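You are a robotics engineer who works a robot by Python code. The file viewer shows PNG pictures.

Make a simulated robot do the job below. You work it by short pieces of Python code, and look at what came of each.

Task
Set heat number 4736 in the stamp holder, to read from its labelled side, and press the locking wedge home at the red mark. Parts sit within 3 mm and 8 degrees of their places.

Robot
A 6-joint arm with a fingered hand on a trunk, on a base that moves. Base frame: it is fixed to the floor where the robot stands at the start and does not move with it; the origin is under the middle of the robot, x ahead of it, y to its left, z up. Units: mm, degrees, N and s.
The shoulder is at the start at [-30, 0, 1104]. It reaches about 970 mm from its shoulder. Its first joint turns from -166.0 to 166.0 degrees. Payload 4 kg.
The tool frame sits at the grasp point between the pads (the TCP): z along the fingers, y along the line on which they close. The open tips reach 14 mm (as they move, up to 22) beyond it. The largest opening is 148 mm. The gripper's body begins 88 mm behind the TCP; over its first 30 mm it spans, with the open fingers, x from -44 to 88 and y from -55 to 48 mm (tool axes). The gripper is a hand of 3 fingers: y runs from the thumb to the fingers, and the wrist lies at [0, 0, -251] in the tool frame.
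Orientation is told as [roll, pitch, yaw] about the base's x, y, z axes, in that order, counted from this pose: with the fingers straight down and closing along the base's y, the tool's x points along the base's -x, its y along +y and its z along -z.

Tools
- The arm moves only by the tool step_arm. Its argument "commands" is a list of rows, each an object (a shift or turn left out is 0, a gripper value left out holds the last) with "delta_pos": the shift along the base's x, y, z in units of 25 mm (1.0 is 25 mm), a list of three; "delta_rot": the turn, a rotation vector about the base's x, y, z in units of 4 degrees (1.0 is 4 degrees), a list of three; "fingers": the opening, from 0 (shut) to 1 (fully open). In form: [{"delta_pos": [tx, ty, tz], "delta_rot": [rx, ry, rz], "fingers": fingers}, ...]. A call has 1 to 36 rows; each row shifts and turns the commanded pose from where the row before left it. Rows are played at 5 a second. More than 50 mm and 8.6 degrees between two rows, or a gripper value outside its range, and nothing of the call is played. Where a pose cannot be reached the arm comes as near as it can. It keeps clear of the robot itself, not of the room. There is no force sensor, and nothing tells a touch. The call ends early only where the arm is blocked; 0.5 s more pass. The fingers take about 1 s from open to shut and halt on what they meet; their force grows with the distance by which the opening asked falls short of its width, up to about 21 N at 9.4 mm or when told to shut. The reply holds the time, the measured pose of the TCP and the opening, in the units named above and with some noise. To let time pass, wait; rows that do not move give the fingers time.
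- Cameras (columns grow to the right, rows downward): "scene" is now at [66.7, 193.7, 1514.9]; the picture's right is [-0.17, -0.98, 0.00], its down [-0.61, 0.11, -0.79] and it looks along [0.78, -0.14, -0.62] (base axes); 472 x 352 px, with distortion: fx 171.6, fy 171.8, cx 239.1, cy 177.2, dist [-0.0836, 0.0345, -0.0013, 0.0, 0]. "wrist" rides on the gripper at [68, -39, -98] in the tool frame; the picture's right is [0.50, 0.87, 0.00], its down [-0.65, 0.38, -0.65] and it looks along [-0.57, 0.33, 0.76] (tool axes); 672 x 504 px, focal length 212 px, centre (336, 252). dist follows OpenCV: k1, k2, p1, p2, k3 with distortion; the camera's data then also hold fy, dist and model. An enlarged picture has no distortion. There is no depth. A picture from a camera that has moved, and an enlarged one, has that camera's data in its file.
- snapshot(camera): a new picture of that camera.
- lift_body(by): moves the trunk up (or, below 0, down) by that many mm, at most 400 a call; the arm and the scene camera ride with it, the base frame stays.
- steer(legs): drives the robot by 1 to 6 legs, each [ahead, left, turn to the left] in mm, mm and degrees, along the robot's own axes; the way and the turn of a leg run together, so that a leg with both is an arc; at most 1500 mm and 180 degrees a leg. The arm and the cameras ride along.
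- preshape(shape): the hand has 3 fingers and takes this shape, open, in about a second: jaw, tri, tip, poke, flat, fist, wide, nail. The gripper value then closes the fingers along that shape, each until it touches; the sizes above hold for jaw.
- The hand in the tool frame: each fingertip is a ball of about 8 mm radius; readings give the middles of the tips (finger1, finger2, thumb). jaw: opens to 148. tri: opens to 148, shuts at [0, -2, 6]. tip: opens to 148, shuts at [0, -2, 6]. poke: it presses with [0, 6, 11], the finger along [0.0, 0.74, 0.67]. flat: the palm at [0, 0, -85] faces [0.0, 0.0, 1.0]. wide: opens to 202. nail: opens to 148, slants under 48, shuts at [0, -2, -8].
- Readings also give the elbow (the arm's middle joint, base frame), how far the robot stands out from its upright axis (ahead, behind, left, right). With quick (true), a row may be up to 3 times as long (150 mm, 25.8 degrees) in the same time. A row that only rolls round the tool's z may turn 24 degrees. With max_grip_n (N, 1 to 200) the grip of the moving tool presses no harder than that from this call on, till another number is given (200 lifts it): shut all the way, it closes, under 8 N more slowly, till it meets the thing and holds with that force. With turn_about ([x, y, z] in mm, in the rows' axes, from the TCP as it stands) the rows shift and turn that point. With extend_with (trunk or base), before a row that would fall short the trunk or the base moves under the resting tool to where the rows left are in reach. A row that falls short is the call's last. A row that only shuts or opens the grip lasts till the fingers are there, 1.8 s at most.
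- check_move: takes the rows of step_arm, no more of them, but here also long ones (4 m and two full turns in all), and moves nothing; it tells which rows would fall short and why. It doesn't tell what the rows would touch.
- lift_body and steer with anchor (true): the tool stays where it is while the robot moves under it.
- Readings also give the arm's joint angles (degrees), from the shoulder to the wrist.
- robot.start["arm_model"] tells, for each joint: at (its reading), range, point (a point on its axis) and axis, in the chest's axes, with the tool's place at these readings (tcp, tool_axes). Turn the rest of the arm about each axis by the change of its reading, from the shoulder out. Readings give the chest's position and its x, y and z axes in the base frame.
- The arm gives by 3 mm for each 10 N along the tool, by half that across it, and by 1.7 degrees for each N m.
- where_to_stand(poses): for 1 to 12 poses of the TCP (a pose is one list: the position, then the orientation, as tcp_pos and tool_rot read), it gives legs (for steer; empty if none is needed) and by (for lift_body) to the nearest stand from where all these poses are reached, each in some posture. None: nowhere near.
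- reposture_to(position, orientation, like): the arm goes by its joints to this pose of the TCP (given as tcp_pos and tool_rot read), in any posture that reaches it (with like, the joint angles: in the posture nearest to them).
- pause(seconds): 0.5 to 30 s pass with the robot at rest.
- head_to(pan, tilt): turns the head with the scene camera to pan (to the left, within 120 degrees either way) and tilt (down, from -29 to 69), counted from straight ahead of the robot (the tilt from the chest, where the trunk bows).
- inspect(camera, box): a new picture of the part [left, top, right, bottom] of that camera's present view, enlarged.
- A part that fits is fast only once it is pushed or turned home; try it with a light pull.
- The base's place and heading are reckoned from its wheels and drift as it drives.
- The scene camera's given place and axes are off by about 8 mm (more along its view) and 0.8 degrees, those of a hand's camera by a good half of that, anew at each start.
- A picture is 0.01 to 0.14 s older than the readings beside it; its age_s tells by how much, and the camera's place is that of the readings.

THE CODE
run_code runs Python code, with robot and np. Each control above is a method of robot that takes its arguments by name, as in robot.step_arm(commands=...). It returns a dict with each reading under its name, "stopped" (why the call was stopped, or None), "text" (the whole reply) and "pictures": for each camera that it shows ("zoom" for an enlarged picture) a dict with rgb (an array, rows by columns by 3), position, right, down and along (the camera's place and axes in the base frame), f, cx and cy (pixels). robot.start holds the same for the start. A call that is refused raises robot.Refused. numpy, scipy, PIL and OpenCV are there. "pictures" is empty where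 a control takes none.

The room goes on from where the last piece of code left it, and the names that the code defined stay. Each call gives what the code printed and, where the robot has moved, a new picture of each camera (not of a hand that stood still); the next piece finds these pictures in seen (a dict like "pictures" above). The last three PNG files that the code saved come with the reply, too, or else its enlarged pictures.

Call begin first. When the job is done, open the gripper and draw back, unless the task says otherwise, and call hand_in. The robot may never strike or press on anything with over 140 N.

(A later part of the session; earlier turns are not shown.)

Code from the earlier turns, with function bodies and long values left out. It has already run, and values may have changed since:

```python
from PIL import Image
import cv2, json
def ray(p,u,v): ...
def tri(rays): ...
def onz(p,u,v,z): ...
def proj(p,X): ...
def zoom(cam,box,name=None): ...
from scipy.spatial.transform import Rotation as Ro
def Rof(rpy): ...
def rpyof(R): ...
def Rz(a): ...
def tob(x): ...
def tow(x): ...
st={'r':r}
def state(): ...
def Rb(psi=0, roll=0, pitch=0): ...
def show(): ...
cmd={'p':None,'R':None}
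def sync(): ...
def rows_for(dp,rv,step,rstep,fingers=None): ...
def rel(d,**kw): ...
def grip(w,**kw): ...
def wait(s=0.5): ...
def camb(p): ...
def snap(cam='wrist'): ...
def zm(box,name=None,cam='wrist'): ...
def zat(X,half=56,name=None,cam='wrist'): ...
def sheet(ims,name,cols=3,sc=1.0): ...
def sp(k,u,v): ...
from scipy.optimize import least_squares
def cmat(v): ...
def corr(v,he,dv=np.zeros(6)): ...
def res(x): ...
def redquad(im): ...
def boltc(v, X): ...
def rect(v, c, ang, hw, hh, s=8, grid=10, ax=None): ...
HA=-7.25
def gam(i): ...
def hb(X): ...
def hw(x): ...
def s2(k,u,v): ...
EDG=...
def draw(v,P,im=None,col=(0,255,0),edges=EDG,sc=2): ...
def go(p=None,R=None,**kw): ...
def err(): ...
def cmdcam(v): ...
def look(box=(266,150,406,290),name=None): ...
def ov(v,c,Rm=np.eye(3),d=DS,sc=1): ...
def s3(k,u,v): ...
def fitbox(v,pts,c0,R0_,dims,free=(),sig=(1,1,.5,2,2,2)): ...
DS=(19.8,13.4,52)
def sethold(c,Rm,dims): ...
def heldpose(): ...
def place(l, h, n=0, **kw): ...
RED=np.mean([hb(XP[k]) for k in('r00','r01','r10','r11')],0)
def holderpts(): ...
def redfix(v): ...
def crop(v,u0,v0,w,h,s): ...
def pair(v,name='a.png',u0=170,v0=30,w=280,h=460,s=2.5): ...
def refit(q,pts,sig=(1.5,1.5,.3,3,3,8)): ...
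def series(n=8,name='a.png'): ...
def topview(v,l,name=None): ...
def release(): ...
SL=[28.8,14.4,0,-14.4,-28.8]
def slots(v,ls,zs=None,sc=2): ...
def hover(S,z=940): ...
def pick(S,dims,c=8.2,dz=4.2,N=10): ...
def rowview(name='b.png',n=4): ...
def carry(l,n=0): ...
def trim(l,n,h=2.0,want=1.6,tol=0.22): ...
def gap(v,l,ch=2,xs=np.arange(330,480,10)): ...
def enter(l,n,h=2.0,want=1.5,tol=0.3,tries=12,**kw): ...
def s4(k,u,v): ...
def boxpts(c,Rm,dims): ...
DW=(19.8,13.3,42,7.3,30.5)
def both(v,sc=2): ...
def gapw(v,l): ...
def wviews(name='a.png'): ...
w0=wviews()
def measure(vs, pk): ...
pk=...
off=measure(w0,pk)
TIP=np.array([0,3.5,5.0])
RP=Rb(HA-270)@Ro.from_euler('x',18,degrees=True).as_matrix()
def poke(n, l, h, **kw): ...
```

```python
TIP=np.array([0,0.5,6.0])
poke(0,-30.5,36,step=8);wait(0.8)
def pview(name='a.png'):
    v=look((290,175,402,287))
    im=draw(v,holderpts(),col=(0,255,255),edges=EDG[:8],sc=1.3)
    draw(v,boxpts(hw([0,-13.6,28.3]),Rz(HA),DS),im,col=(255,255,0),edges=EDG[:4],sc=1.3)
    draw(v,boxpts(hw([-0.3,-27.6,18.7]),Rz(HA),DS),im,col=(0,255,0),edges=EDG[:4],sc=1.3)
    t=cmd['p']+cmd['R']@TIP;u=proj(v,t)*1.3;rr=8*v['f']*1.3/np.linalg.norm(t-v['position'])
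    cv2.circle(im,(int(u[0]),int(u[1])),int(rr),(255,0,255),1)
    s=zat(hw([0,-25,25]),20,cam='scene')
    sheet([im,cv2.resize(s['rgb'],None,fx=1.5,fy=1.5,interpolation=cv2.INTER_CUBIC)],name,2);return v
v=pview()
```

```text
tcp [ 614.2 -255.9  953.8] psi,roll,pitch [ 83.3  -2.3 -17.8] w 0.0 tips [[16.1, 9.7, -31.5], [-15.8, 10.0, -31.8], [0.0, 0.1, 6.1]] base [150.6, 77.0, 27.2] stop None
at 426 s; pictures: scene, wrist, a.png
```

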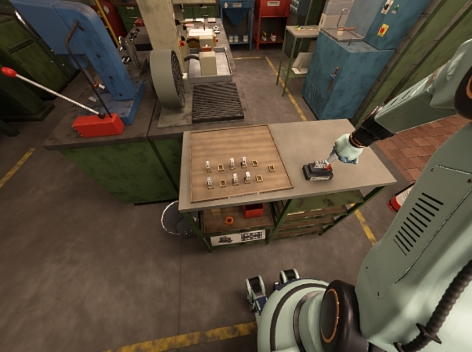

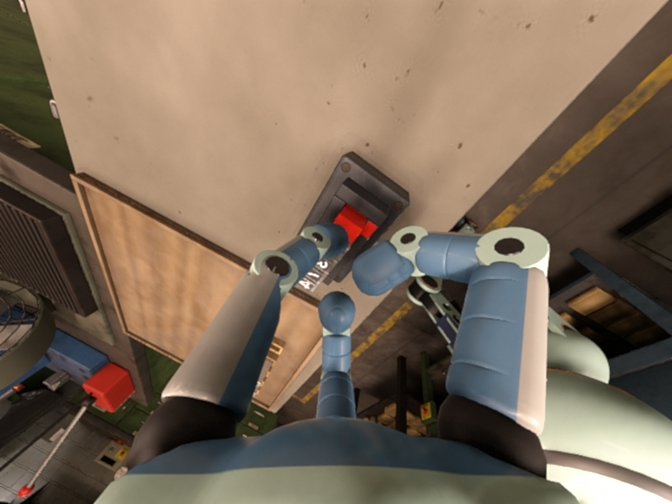

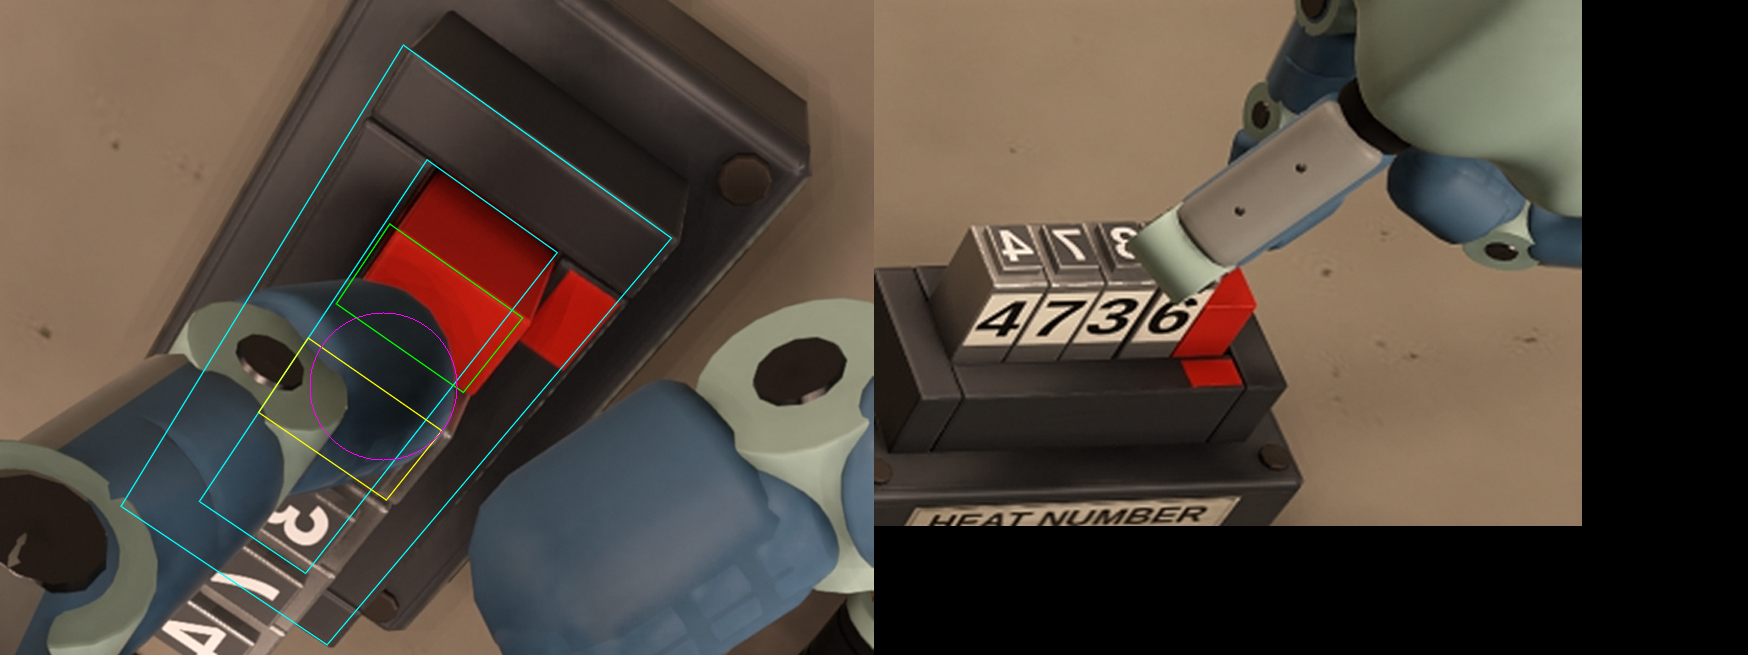

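```python
poke(-1,-30.2,23,step=3);wait(0.5);print(err().round(1))
v=pview('b.png')
for h in (20,18,16,14):
    poke(-1,-30.2,h,step=1.5);wait(0.5);print(h,err().round(1))
v=pview('a.png')
```

```text
tcp [ 611.7 -255.4  941.7] psi,roll,pitch [ 83.3  -2.3 -17.8] w 0.0 tips [[16.1, 9.7, -31.5], [-15.8, 10.0, -31.8], [0.0, 0.1, 6.1]] base [150.6, 77.0, 27.2] stop None
[-0.5  1.2  1.3 -0.1  0.1  0. ]
tcp [ 612.1 -256.1  939.3] psi,roll,pitch [ 83.2  -2.3 -17.8] w 0.0 tips [[16.1, 9.7, -31.5], [-15.8, 10.0, -31.8], [0.0, 0.1, 6.1]] base [150.6, 77.0, 27.2] stop None
20 [-0.1  0.5  1.9 -0.1  0.1  0. ]
tcp [ 613.1 -256.   939.6] psi,roll,pitch [ 83.2  -2.3 -17.8] w 0.0 tips [[16.1, 9.7, -31.5], [-15.8, 10.0, -31.8], [0.0, 0.1, 6.1]] base [150.6, 77.0, 27.2] stop None
18 [ 0.6  0.4  4.2 -0.1  0.1  0. ]
tcp [ 612.5 -255.7  938.8] psi,roll,pitch [ 83.2  -2.3 -17.9] w 0.0 tips [[16.1, 9.7, -31.5], [-15.8, 10.0, -31.8], [-0.6, -0.1, 5.0]] base [150.6, 77.0, 27.2] stop None
16 [ 0.1  0.8  5.7 -0.1  0.   0. ]
tcp [ 612.1 -255.7  938.7] psi,roll,pitch [ 83.3  -2.3 -17.9] w 0.0 tips [[16.1, 9.7, -31.5], [-15.8, 10.0, -31.8], [0.9, -0.4, 4.5]] base [150.6, 77.0, 27.2] stop None
14 [-0.5  0.5  5.5 -0.1 -0.1  0.2]
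at 432 s; pictures: scene, wrist, b.png, a.png
```

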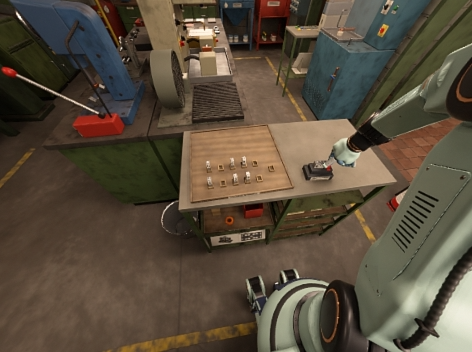

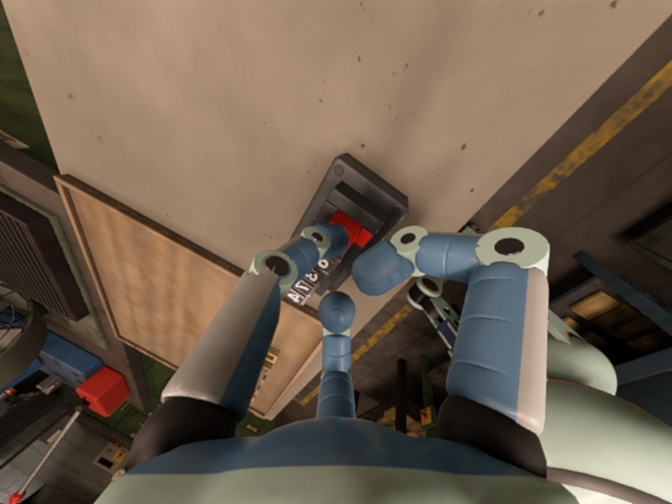

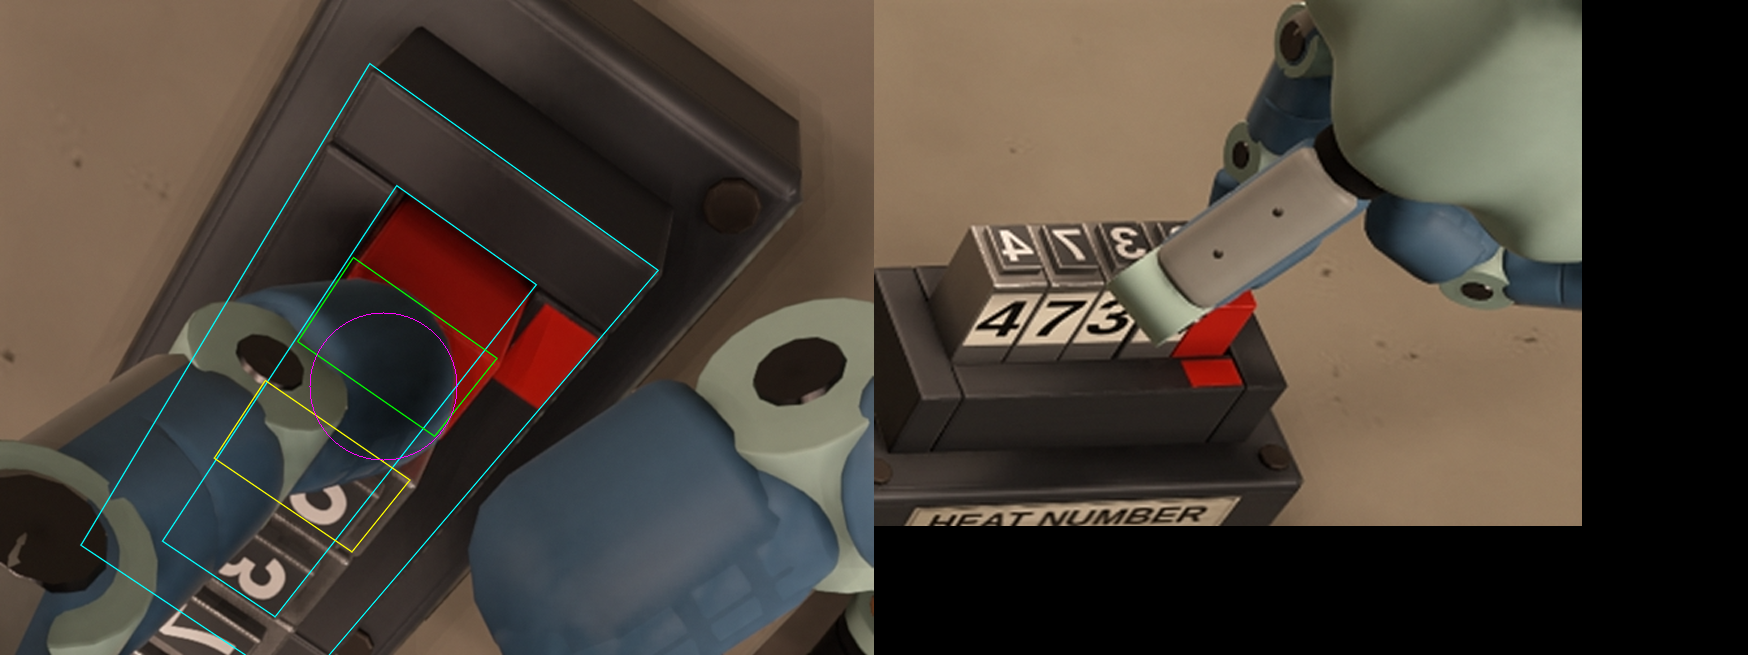

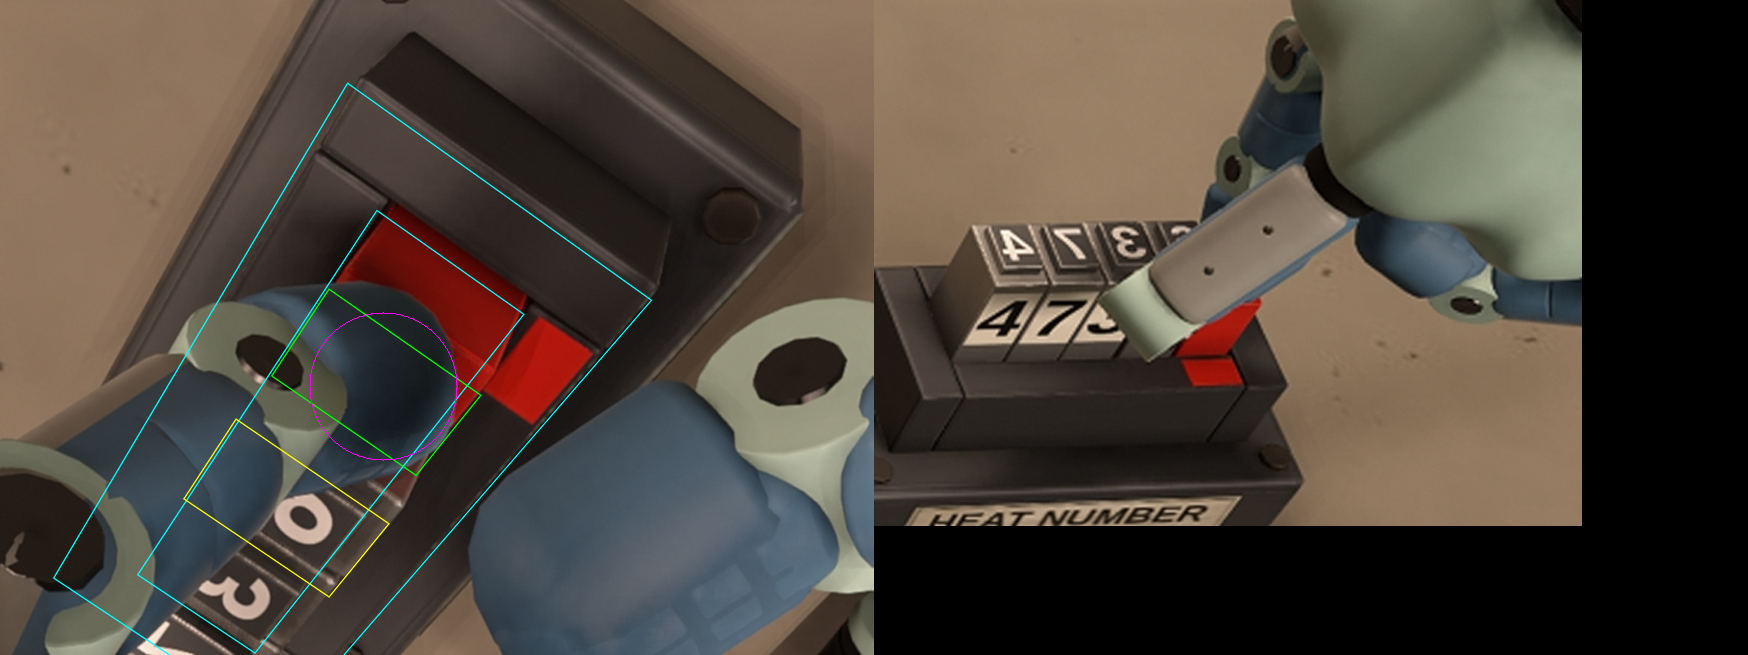

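```python
poke(-1,-30.2,24,step=3);wait(0.8)
v=pview('b.png')
poke(-1,-30.2,70,step=10,quiet=True)
go([617,-250,1000],Rb(HA-270),quiet=True)
for psi in(-187,-97,-70): go([617,-250,1000],Rb(psi),rstep=8,quiet=True)
st['r']=robot.preshape(shape='jaw')
w1=wviews()
```

```text
tcp [ 611.1 -255.5  944.2] psi,roll,pitch [ 83.2  -2.3 -17.7] w 0.0 tips [[16.1, 9.7, -31.5], [-15.8, 10.0, -31.8], [0.7, 0.2, 7.1]] base [150.6, 77.0, 27.2] stop None
at 452 s; pictures: scene, wrist, b.png, a.png
```

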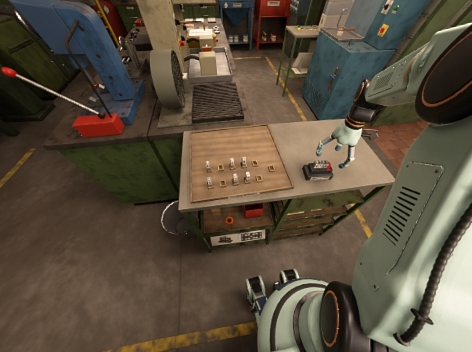

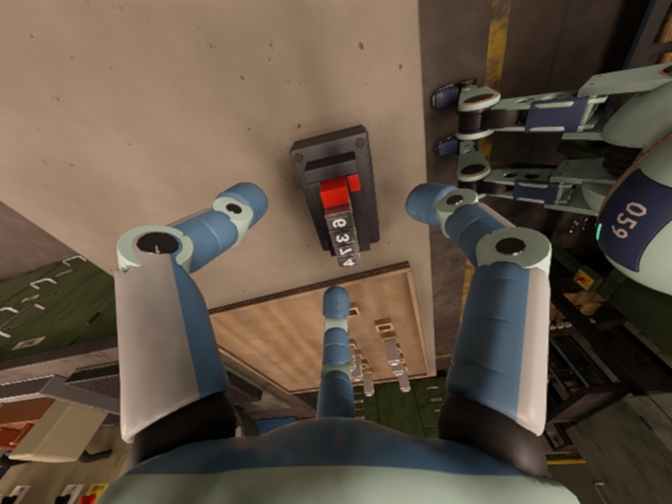

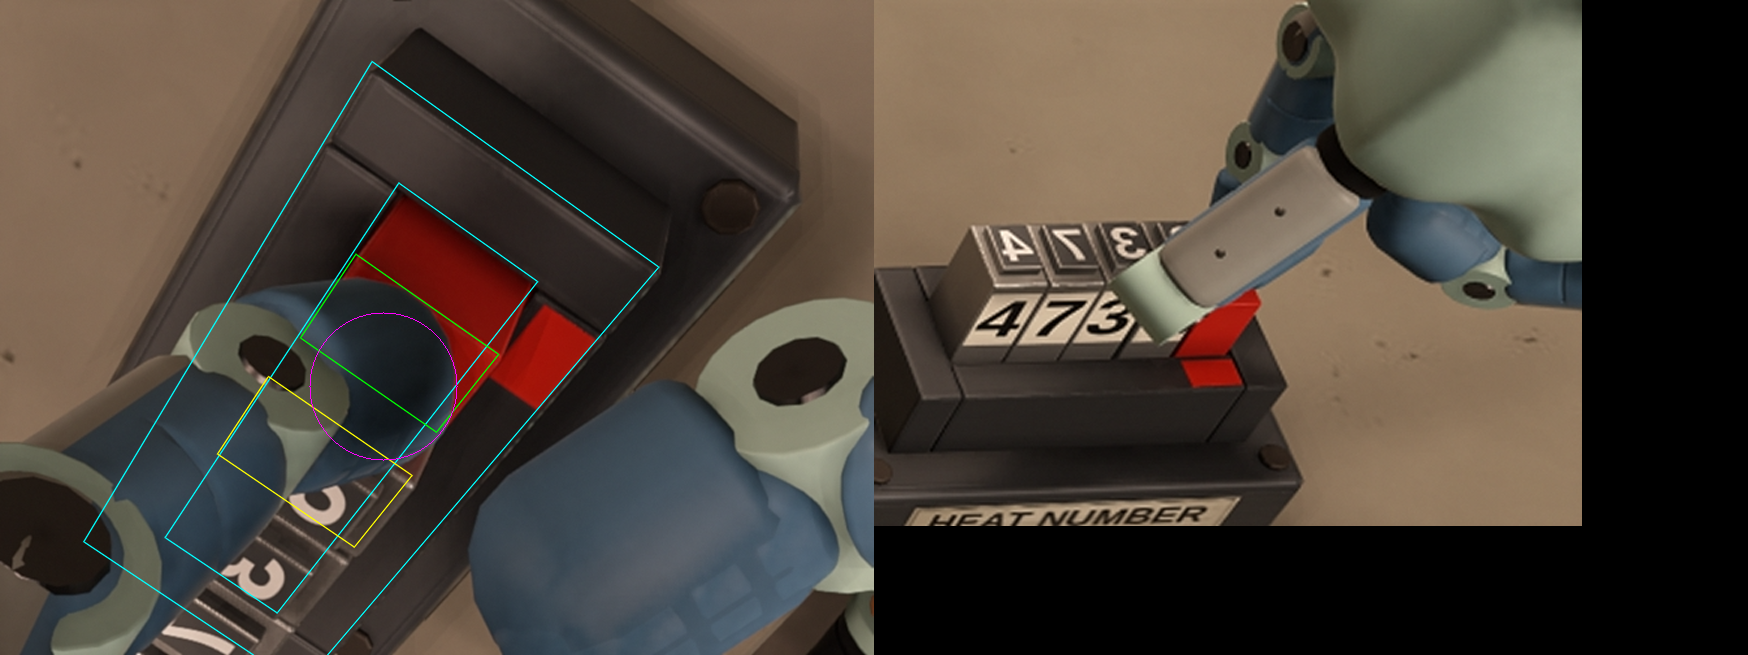

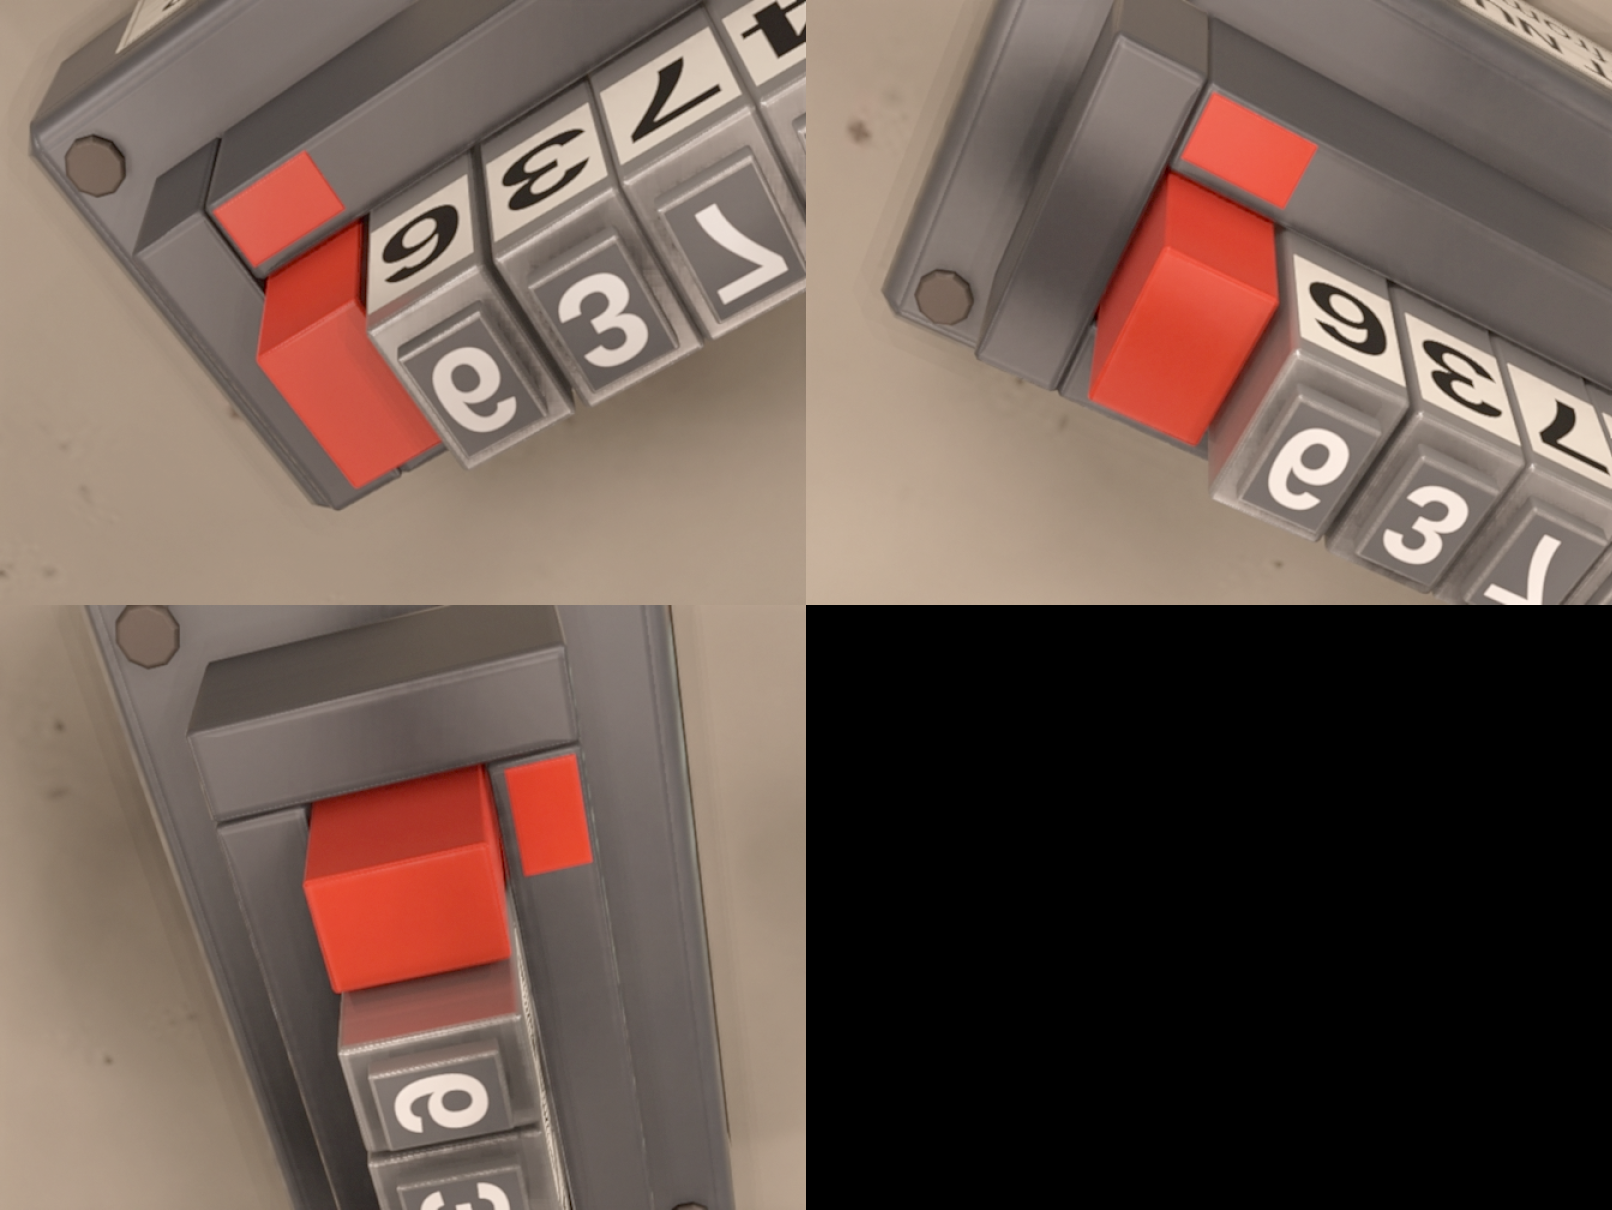

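```python
pk=dict(rFR=[(214,212),(1215,93),(575,755)],rFL=[(305,151),(1317,146),(592,861)],rBR=[(253,267),(1181,155),(505,769)],rBL=[(343,208),(1283,210),(526,876)],
 wFR=[(257,357),(1170,247),(485,844)],wFL=[(353,300),(1279,298),(511,957)],wBR=[(356,489),(1090,397),(303,883)],wBL=[None,(1197,445),(337,993)],
 sFR=[(368,330),(1298,353),(517,1016)],sBR=[(468,469),(1211,494),(339,1049)])
off=measure(w1,pk)
HC=hw(off)
Wt=hw([0,-28.6,18.6])
Rg=Rb(HA)
pg=Wt-Rz(HA)@np.array([0,8.2,2.2])
go(pg+[0,0,50],Rg,fingers=0.27,rstep=8,quiet=True)
go(pg+[0,0,15],step=8,quiet=True)
go(pg,step=3);wait(0.6)
v0=look((292,175,404,279))
sethold(Wt,Rz(HA),DW)
q=pair(v0,u0=150,w=320,h=470,s=2.2)
```

```text
offset [-0.48 -0.06  2.03] rms 0.54
rFR [-20.23 -35.11   0.27]
rFL [-20.29 -22.47   0.1 ]
rBR [-12.49 -35.31   0.21]
rBL [-12.57 -22.46   0.5 ]
wFR [ -9.69 -34.87  17.98]
wFL [-10.05 -22.26  18.7 ]
wBR [  9.67 -35.09  18.46]
wBL [  9.41 -22.04  18.73]
sFR [ -9.83 -20.11  27.82]
sBR [  9.34 -20.17  27.54]
tcp [ 613.3 -261.8  921.5] psi,roll,pitch [-7.   0.2 -0. ] w 40.4 tips [[23.8, 13.6, 5.1], [-23.4, 13.9, 6.0], [-0.5, -27.6, 6.3]] base [150.6, 77.0, 27.2] stop None
at 457 s; pictures: scene, wrist, a.png
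```

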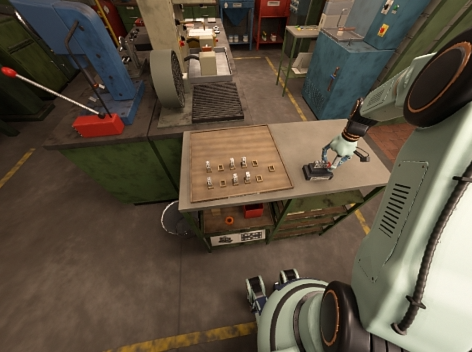

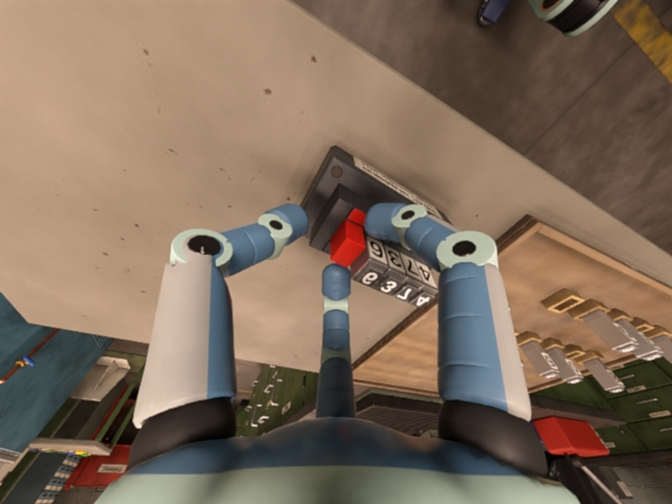

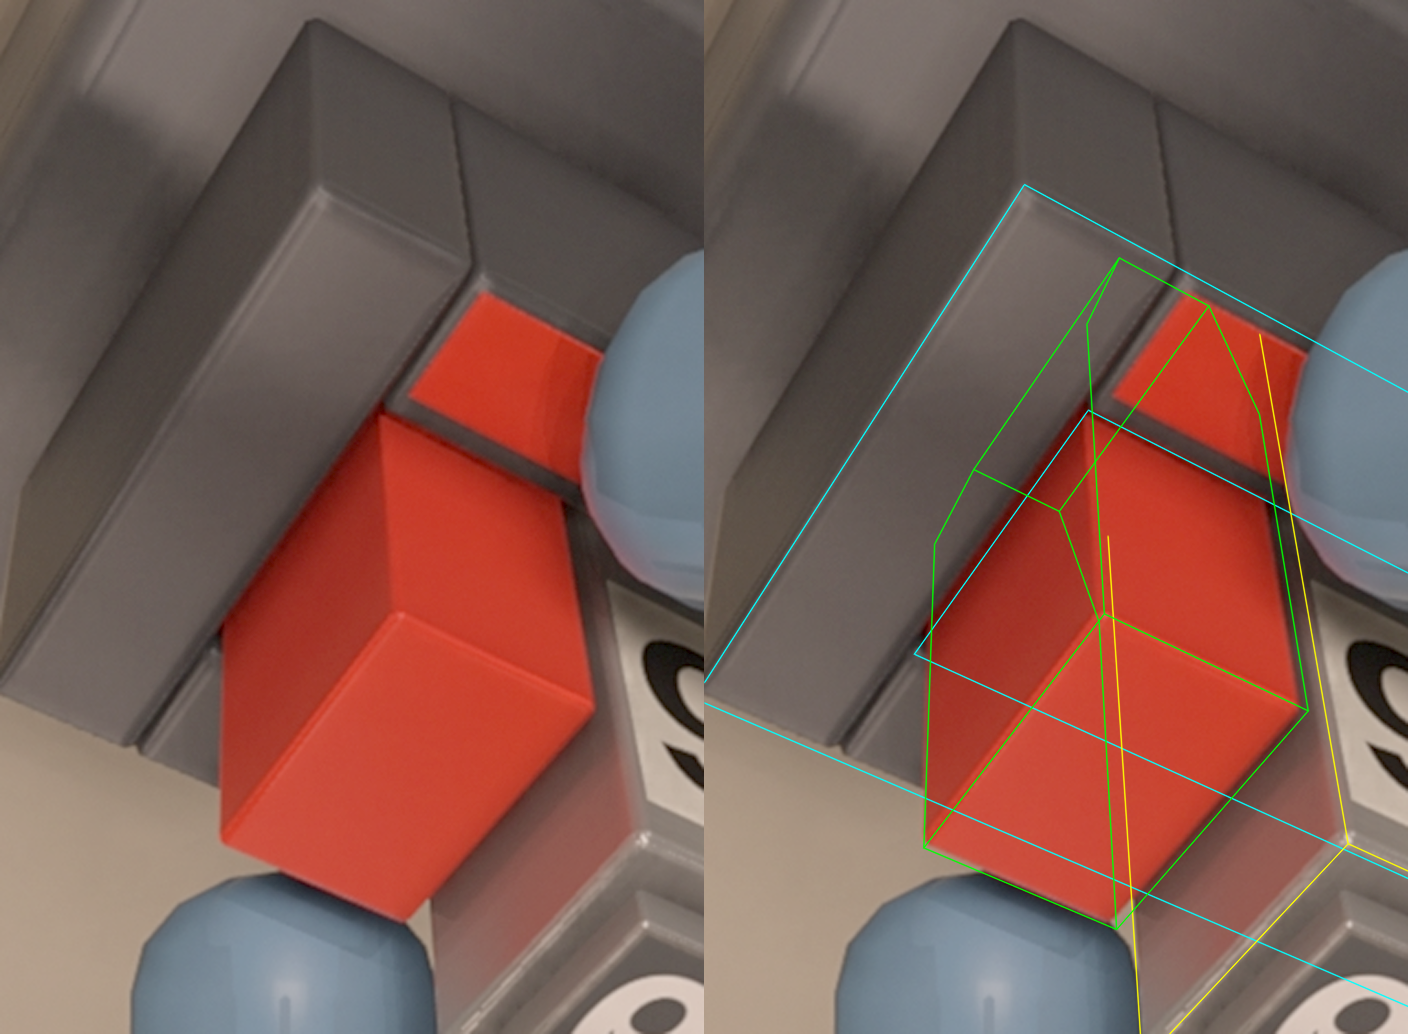

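```python
grip(0.0,max_grip_n=3);wait(1.5);show()
v1=look((292,175,404,279))
rel([0,0,4],step=1);wait(0.8);print(err().round(1))
v2=look((292,175,404,279))
ims=[]
for x in (v1,v2):
    qq=crop(x,150,30,320,470,2.2);qq['rgb']=gam(qq['rgb']);ims.append(qq['rgb'])
sheet(ims,'a.png',2)
```

```text
tcp [ 613.3 -261.6  921.6] psi,roll,pitch [-7.   0.2 -0. ] w 12.0 tips [[15.8, 8.2, 7.0], [-16.2, 9.2, 5.3], [1.0, -6.1, 4.7]] base [150.6, 77.0, 27.2] stop None
tcp [ 613.3 -261.7  921.8] psi,roll,pitch [-7.   0.2 -0.1] w 10.1 tips [[16.1, 8.0, 5.6], [-16.2, 9.2, 5.3], [0.1, -5.0, 4.9]] base [150.6, 77.0, 27.2] stop None
tcp [ 613.6 -262.5  927.4] psi,roll,pitch [-7.   0.1 -0. ] w 9.5 tips [[15.4, 9.5, 6.1], [-16.2, 9.2, 5.3], [0.1, -5.0, 4.9]] base [150.6, 77.0, 27.2] stop None
[ 0.3  0.9  1.4  0.1 -0.   0.2]
at 462 s; pictures: scene, wrist, a.png
```

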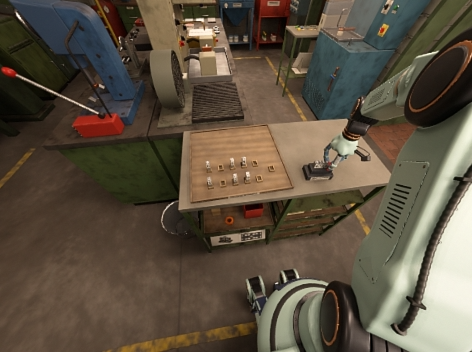

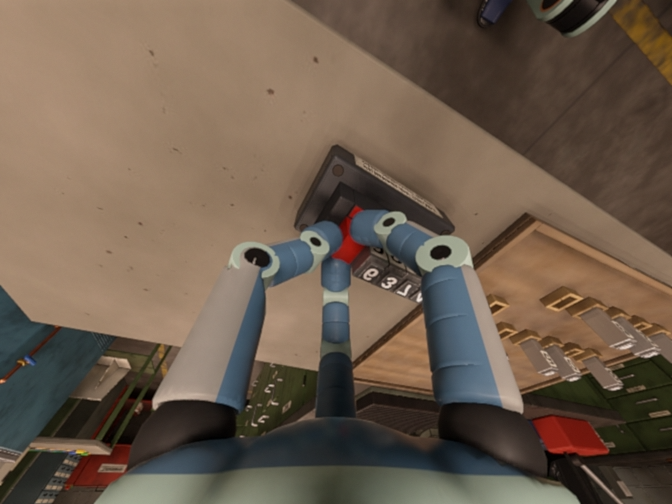

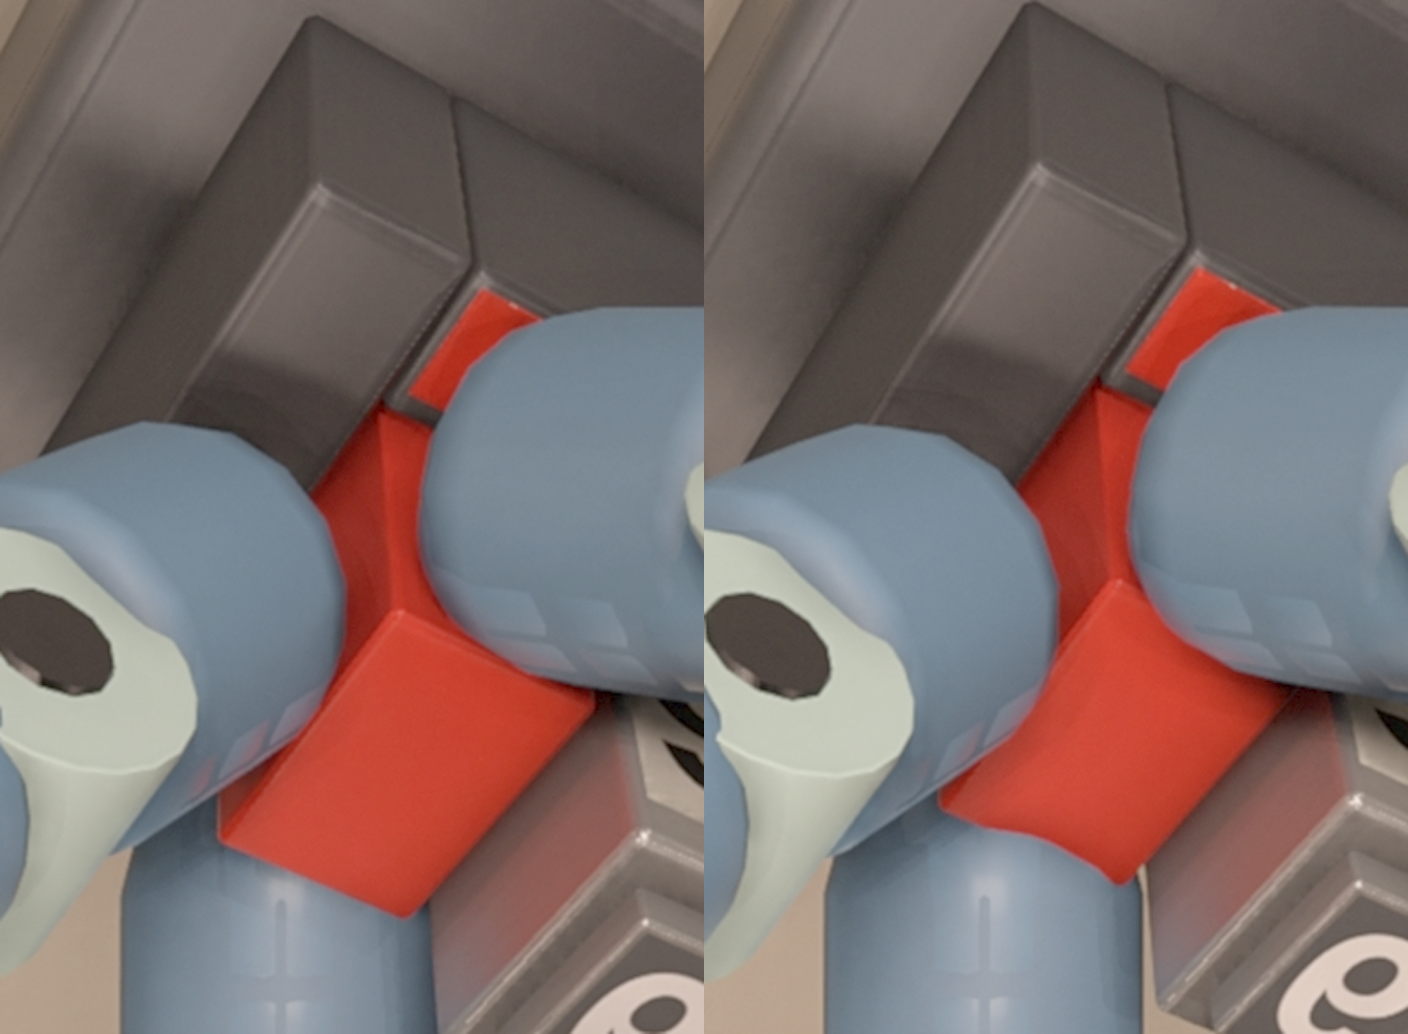

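```python
release()
rel([0,0,45],step=8,quiet=True)
X=hw([0,0,15])
go([X[0]-10,X[1],1000],Rb(-37),fingers=1.0,rstep=8);wait(1)
v=cmdcam(zat(X,80))
im=gam(rect(v,hw([0,0,28.3]),HA,50,42,12,0))
for l in SL[:4]: cv2.rectangle(im,(int((50-l-6.7)*12),int((42-9.9)*12)),(int((50-l+6.7)*12),int((42+9.9)*12)),(0,255,255),1)
Image.fromarray(im).save('a.png')
go([560,-300,1150],Rb(0),step=25);wait(2)
s1=zat(hw([0,0,5]),26,cam='scene');s2_=zat([680,120,890],52,cam='scene')
sheet([s1['rgb'],s2_['rgb']],'b.png',2,1.6)
```

```text
tcp [ 613.1 -263.7  928. ] psi,roll,pitch [-7.   0.2 -0. ] w 38.8 tips [[24.2, 14.5, 6.4], [-24.5, 13.7, 6.0], [-0.2, -28.0, 5.4]] base [150.6, 77.0, 27.2] stop None
tcp [ 607.5 -225.3 1000.5] psi,roll,pitch [-37.2   0.1   0.1] w 147.7 tips [[71.4, 41.2, 6.0], [-70.7, 41.4, 5.3], [0.2, -83.0, 6.5]] base [150.6, 77.0, 27.2] stop None
tcp [ 558.9 -299.2 1149.2] psi,roll,pitch [0.1 0.4 0.5] w 147.7 tips [[71.4, 41.2, 6.0], [-70.7, 41.4, 5.3], [0.5, -82.1, 6.5]] base [150.6, 77.0, 27.2] stop None
at 473 s; pictures: scene, wrist, a.png, b.png
```

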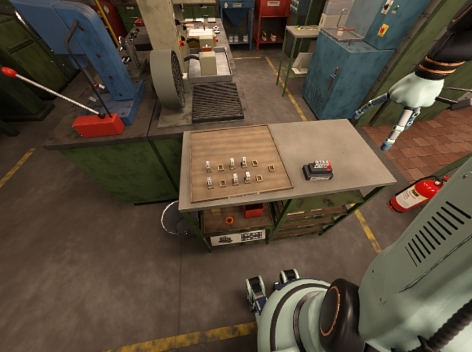

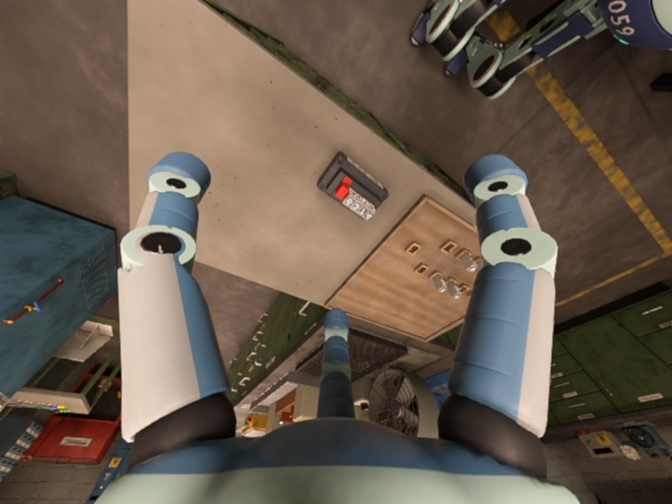

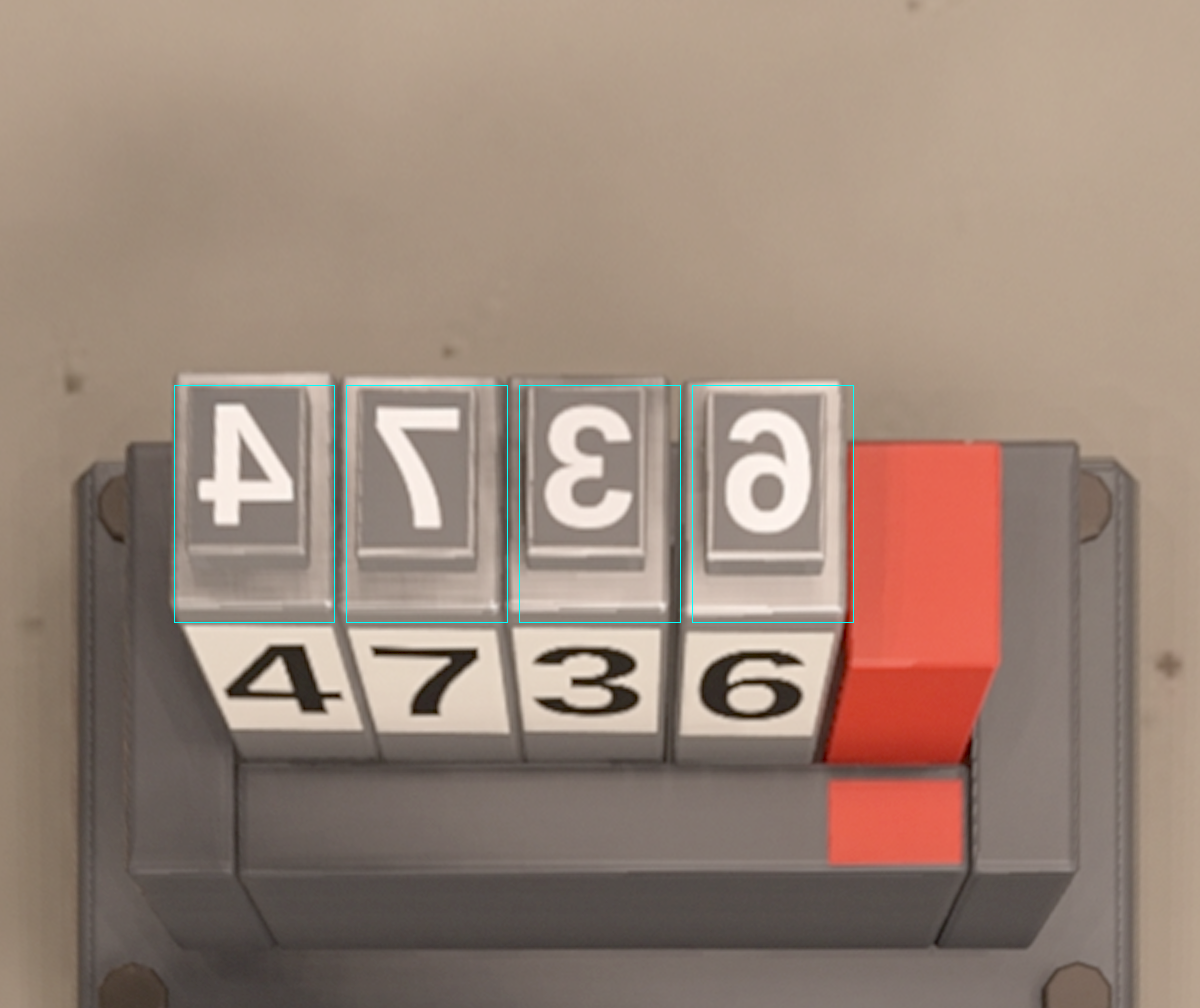

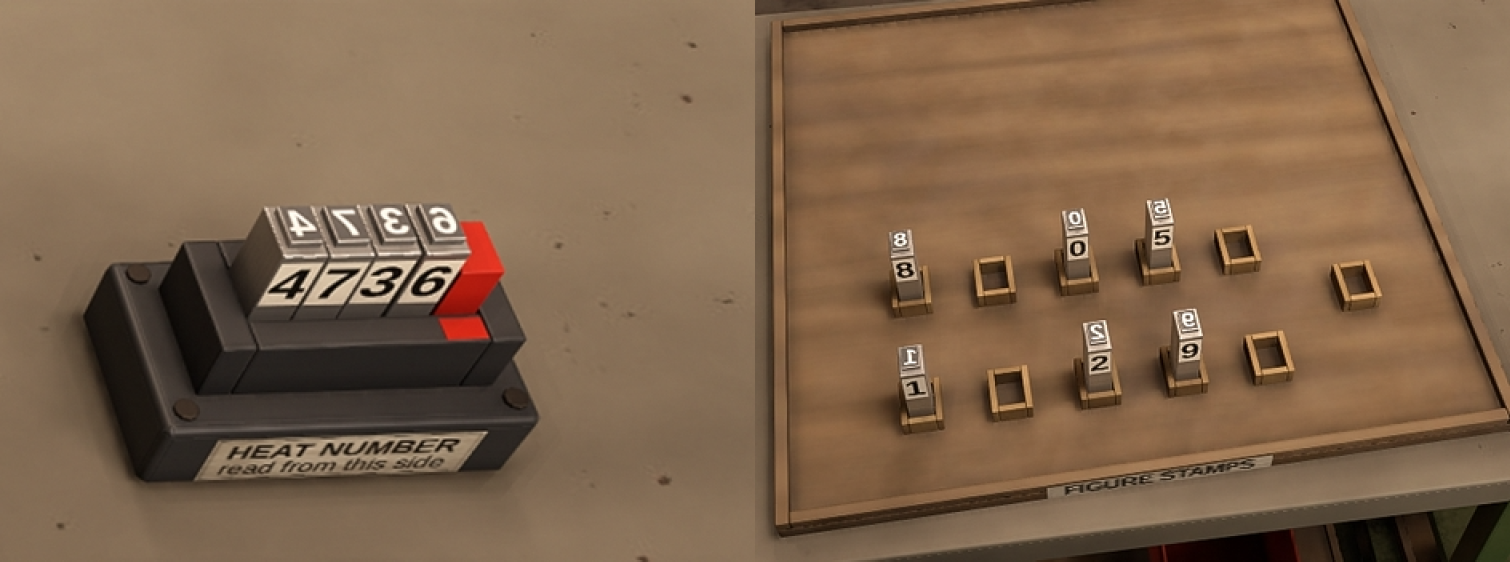

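Request:
hand_in()

```text
Handed in.
```

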